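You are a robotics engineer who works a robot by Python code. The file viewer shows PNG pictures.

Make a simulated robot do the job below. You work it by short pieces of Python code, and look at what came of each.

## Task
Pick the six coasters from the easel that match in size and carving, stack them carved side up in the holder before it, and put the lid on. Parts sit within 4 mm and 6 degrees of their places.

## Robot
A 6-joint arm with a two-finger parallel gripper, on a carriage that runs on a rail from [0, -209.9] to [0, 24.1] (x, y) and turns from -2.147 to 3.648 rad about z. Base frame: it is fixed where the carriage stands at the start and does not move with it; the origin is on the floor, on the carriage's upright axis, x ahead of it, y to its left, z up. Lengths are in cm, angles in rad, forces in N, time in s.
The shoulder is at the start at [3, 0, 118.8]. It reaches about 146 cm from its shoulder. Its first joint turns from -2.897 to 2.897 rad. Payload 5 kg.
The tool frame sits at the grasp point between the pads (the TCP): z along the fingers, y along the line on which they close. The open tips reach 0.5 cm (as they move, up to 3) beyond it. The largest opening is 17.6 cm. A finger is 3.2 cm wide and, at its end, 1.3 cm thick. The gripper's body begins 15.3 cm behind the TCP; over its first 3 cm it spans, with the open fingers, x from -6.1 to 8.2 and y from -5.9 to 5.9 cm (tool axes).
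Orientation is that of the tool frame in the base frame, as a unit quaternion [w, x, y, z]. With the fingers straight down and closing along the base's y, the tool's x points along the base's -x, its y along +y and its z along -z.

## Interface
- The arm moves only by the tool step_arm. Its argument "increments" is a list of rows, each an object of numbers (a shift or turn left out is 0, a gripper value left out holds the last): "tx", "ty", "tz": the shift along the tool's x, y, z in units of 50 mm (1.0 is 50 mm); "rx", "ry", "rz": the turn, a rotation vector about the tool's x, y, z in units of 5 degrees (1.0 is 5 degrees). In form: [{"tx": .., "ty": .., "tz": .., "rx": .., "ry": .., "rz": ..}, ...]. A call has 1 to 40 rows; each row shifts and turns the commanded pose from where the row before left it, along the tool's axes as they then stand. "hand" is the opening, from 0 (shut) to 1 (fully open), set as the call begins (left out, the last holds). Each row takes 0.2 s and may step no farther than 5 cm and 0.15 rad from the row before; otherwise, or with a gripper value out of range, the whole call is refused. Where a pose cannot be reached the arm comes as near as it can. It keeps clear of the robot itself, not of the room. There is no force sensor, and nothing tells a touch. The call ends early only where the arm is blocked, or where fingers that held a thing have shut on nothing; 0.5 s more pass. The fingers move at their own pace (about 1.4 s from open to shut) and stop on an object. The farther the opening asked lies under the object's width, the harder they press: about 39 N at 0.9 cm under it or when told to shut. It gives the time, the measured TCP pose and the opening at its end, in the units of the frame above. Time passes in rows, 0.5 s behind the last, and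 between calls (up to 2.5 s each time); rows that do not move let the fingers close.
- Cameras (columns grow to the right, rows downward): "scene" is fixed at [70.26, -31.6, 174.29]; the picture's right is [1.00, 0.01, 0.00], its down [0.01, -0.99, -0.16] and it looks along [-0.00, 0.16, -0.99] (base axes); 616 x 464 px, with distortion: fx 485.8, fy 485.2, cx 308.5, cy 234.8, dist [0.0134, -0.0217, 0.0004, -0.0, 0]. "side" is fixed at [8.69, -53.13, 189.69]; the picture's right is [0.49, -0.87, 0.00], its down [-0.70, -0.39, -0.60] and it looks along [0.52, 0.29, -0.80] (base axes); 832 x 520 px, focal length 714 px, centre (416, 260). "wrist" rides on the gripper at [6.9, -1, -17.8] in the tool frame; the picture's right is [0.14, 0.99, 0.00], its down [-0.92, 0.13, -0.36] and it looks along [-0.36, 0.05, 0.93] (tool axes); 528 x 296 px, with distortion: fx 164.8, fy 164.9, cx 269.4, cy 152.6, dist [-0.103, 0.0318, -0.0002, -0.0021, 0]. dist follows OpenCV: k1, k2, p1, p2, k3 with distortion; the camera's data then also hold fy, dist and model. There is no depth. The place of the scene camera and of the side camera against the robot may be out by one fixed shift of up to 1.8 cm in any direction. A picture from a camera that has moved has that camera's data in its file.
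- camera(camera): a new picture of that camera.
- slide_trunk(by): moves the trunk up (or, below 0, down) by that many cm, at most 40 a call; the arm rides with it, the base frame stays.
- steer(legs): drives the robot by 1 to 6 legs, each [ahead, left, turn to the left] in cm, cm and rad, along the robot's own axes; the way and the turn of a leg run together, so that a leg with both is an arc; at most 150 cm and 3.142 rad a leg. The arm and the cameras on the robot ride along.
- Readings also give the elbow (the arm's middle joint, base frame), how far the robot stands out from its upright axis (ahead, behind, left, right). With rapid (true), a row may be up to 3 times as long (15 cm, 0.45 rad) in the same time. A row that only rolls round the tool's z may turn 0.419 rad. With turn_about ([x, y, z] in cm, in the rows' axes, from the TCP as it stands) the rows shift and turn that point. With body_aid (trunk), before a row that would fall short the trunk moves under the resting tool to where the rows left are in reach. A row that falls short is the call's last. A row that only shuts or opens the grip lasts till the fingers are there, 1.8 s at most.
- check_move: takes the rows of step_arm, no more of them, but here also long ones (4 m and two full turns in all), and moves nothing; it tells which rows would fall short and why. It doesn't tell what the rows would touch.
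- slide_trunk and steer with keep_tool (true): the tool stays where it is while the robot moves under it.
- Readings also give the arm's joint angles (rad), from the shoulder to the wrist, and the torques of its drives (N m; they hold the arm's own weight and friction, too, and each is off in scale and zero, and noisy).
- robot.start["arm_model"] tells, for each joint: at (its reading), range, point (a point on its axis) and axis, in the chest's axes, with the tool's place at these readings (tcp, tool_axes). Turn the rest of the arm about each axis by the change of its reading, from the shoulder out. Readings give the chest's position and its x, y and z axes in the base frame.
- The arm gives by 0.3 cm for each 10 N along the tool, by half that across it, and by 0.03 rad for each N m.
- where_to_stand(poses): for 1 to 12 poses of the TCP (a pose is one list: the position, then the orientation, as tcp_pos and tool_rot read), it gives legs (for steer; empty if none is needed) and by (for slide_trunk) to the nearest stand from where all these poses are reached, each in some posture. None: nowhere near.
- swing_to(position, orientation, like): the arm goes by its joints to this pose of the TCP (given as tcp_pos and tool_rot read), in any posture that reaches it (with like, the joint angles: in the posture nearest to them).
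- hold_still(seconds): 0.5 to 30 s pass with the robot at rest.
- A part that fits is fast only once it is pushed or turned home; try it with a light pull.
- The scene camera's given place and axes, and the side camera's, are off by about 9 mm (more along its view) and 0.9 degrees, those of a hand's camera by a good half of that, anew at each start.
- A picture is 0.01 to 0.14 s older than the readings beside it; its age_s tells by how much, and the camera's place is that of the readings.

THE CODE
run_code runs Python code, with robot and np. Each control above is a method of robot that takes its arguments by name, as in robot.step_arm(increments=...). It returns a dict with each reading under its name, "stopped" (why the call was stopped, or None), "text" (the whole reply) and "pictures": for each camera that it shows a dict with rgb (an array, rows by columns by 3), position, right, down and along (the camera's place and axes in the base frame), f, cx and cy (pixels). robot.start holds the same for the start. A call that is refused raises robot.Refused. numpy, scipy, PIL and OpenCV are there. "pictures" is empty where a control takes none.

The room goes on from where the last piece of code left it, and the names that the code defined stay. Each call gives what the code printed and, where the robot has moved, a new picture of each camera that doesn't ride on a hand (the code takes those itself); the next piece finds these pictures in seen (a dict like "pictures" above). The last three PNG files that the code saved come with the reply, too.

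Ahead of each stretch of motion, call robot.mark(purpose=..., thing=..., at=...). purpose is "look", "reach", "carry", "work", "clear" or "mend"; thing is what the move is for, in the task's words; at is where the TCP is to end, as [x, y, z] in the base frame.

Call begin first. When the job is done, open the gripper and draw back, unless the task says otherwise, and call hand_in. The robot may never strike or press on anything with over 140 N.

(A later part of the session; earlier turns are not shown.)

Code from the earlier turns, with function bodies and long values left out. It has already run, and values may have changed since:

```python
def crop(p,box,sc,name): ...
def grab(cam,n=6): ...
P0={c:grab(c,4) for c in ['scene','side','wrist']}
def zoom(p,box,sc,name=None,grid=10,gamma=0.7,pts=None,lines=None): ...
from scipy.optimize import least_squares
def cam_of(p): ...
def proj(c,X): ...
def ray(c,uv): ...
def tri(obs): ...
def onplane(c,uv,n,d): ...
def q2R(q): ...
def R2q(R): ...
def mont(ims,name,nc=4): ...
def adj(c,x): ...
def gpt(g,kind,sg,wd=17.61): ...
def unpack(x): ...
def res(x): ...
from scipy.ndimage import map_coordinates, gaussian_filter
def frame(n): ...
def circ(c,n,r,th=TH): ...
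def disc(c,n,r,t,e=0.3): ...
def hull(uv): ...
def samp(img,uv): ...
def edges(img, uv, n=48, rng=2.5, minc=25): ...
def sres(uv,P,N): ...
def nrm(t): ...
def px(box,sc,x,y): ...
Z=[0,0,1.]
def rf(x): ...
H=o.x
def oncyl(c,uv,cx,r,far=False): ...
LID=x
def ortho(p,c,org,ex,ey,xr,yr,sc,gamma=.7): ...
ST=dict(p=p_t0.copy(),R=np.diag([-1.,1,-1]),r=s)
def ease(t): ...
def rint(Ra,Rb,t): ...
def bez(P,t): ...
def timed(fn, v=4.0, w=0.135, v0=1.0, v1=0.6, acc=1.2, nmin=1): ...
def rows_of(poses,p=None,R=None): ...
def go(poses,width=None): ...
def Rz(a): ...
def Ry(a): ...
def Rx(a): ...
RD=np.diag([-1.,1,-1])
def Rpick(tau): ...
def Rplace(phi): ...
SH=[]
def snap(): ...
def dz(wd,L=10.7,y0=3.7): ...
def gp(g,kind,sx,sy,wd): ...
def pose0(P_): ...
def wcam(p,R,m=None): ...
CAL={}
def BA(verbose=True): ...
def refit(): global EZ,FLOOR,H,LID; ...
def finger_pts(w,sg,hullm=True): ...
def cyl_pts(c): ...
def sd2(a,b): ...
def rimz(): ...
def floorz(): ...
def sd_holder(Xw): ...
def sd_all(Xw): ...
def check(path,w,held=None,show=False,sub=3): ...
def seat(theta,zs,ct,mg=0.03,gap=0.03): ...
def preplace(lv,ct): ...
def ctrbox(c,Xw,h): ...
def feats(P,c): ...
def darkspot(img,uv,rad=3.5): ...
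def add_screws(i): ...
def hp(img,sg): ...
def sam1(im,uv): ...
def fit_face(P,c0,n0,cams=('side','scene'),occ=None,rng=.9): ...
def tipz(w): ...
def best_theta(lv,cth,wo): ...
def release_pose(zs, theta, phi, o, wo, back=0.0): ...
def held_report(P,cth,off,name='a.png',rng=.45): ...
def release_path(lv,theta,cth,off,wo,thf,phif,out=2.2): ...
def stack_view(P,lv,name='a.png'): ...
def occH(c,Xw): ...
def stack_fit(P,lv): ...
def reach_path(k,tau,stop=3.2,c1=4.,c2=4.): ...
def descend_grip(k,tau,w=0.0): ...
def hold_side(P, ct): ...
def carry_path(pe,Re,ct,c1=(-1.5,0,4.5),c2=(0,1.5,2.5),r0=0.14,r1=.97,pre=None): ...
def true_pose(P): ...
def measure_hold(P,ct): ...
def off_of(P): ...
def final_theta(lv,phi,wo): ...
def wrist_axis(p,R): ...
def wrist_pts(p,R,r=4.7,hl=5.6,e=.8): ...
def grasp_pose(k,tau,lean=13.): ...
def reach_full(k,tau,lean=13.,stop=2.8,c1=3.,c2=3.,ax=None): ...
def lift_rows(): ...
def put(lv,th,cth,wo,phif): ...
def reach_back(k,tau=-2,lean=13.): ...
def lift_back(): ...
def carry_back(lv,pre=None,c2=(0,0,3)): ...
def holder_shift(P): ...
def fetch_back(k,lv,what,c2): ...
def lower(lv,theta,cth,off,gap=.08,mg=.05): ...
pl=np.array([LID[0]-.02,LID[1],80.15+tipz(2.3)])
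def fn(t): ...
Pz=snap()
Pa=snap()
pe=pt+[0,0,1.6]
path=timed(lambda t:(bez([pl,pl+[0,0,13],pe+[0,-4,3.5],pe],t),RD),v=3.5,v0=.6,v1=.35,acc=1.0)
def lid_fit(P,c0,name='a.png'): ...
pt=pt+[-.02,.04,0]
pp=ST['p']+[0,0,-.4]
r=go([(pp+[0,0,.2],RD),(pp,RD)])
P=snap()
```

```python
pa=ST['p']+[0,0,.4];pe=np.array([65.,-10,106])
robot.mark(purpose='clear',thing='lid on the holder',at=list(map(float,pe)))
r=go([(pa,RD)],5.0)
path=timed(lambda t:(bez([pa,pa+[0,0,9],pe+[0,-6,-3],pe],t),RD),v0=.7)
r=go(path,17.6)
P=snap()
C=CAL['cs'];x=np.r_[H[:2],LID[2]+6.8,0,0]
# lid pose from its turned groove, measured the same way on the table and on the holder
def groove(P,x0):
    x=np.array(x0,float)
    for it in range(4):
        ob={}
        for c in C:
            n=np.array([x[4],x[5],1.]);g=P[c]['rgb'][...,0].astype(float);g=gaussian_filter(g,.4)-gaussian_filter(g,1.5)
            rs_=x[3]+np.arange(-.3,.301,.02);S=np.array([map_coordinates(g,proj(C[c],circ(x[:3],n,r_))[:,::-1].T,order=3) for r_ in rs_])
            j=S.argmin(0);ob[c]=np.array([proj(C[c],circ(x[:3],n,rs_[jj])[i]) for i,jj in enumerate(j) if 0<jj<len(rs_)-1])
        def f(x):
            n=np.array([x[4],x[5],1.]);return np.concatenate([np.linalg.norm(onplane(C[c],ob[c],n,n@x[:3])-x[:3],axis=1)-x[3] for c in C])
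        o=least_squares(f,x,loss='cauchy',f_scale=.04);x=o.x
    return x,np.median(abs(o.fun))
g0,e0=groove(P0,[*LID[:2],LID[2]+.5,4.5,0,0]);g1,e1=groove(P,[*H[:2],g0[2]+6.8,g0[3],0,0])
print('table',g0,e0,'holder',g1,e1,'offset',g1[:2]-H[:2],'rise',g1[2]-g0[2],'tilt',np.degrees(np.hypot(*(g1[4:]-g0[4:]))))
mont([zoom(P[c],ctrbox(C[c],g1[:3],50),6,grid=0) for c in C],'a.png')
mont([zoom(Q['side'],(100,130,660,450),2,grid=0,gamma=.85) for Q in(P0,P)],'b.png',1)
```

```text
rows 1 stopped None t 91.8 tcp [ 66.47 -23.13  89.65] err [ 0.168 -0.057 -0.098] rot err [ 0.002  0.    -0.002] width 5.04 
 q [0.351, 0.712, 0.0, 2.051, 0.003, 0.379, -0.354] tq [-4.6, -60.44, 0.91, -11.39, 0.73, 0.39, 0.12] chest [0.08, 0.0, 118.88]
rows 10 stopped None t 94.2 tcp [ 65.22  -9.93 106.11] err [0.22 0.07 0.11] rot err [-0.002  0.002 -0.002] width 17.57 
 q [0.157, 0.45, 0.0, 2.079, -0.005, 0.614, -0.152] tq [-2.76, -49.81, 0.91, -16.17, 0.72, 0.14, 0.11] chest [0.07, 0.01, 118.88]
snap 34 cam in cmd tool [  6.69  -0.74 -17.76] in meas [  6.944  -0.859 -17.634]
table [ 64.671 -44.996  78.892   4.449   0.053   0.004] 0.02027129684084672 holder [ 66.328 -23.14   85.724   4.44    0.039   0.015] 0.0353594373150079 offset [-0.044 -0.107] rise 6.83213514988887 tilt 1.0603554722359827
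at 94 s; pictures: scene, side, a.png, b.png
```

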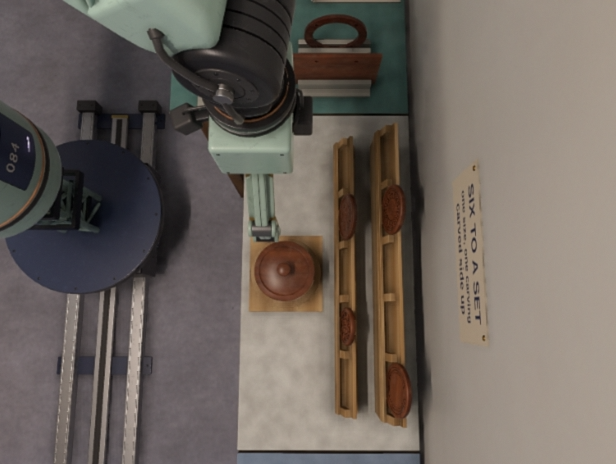

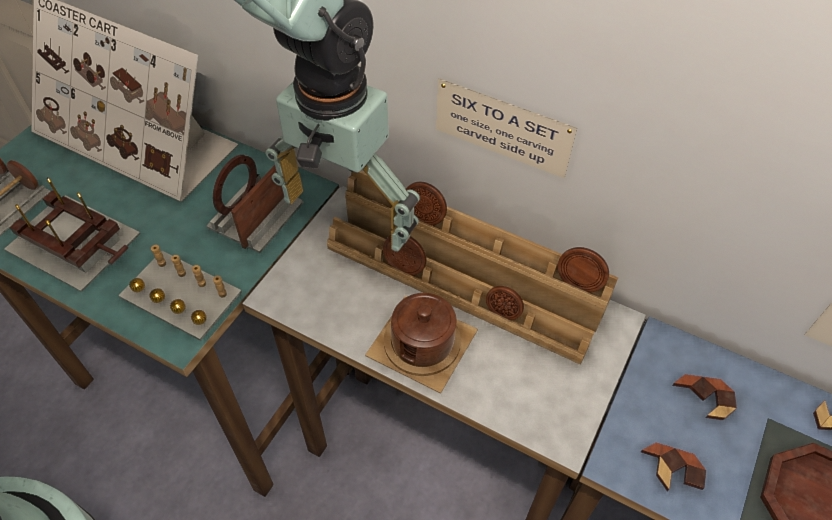

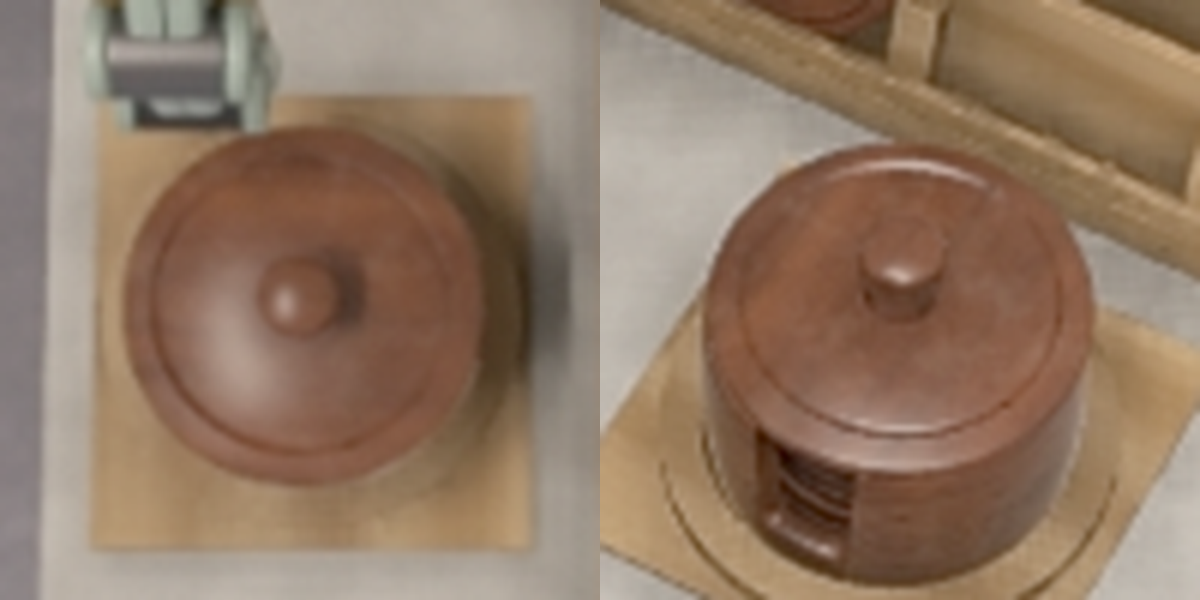

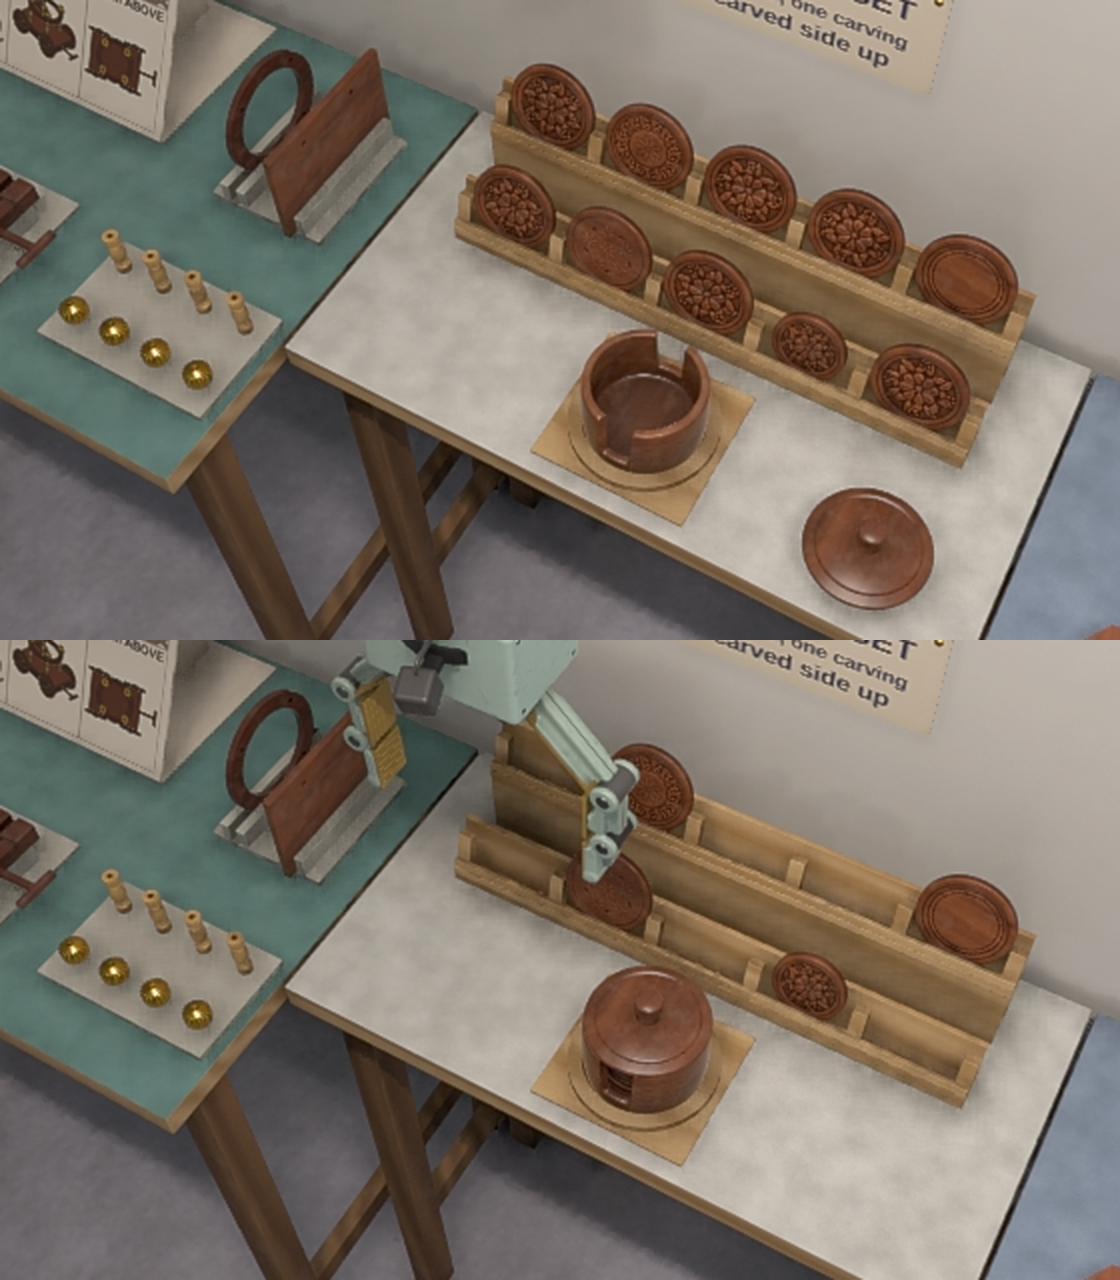

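Request:
hand_in()

```text
Handed in.
```

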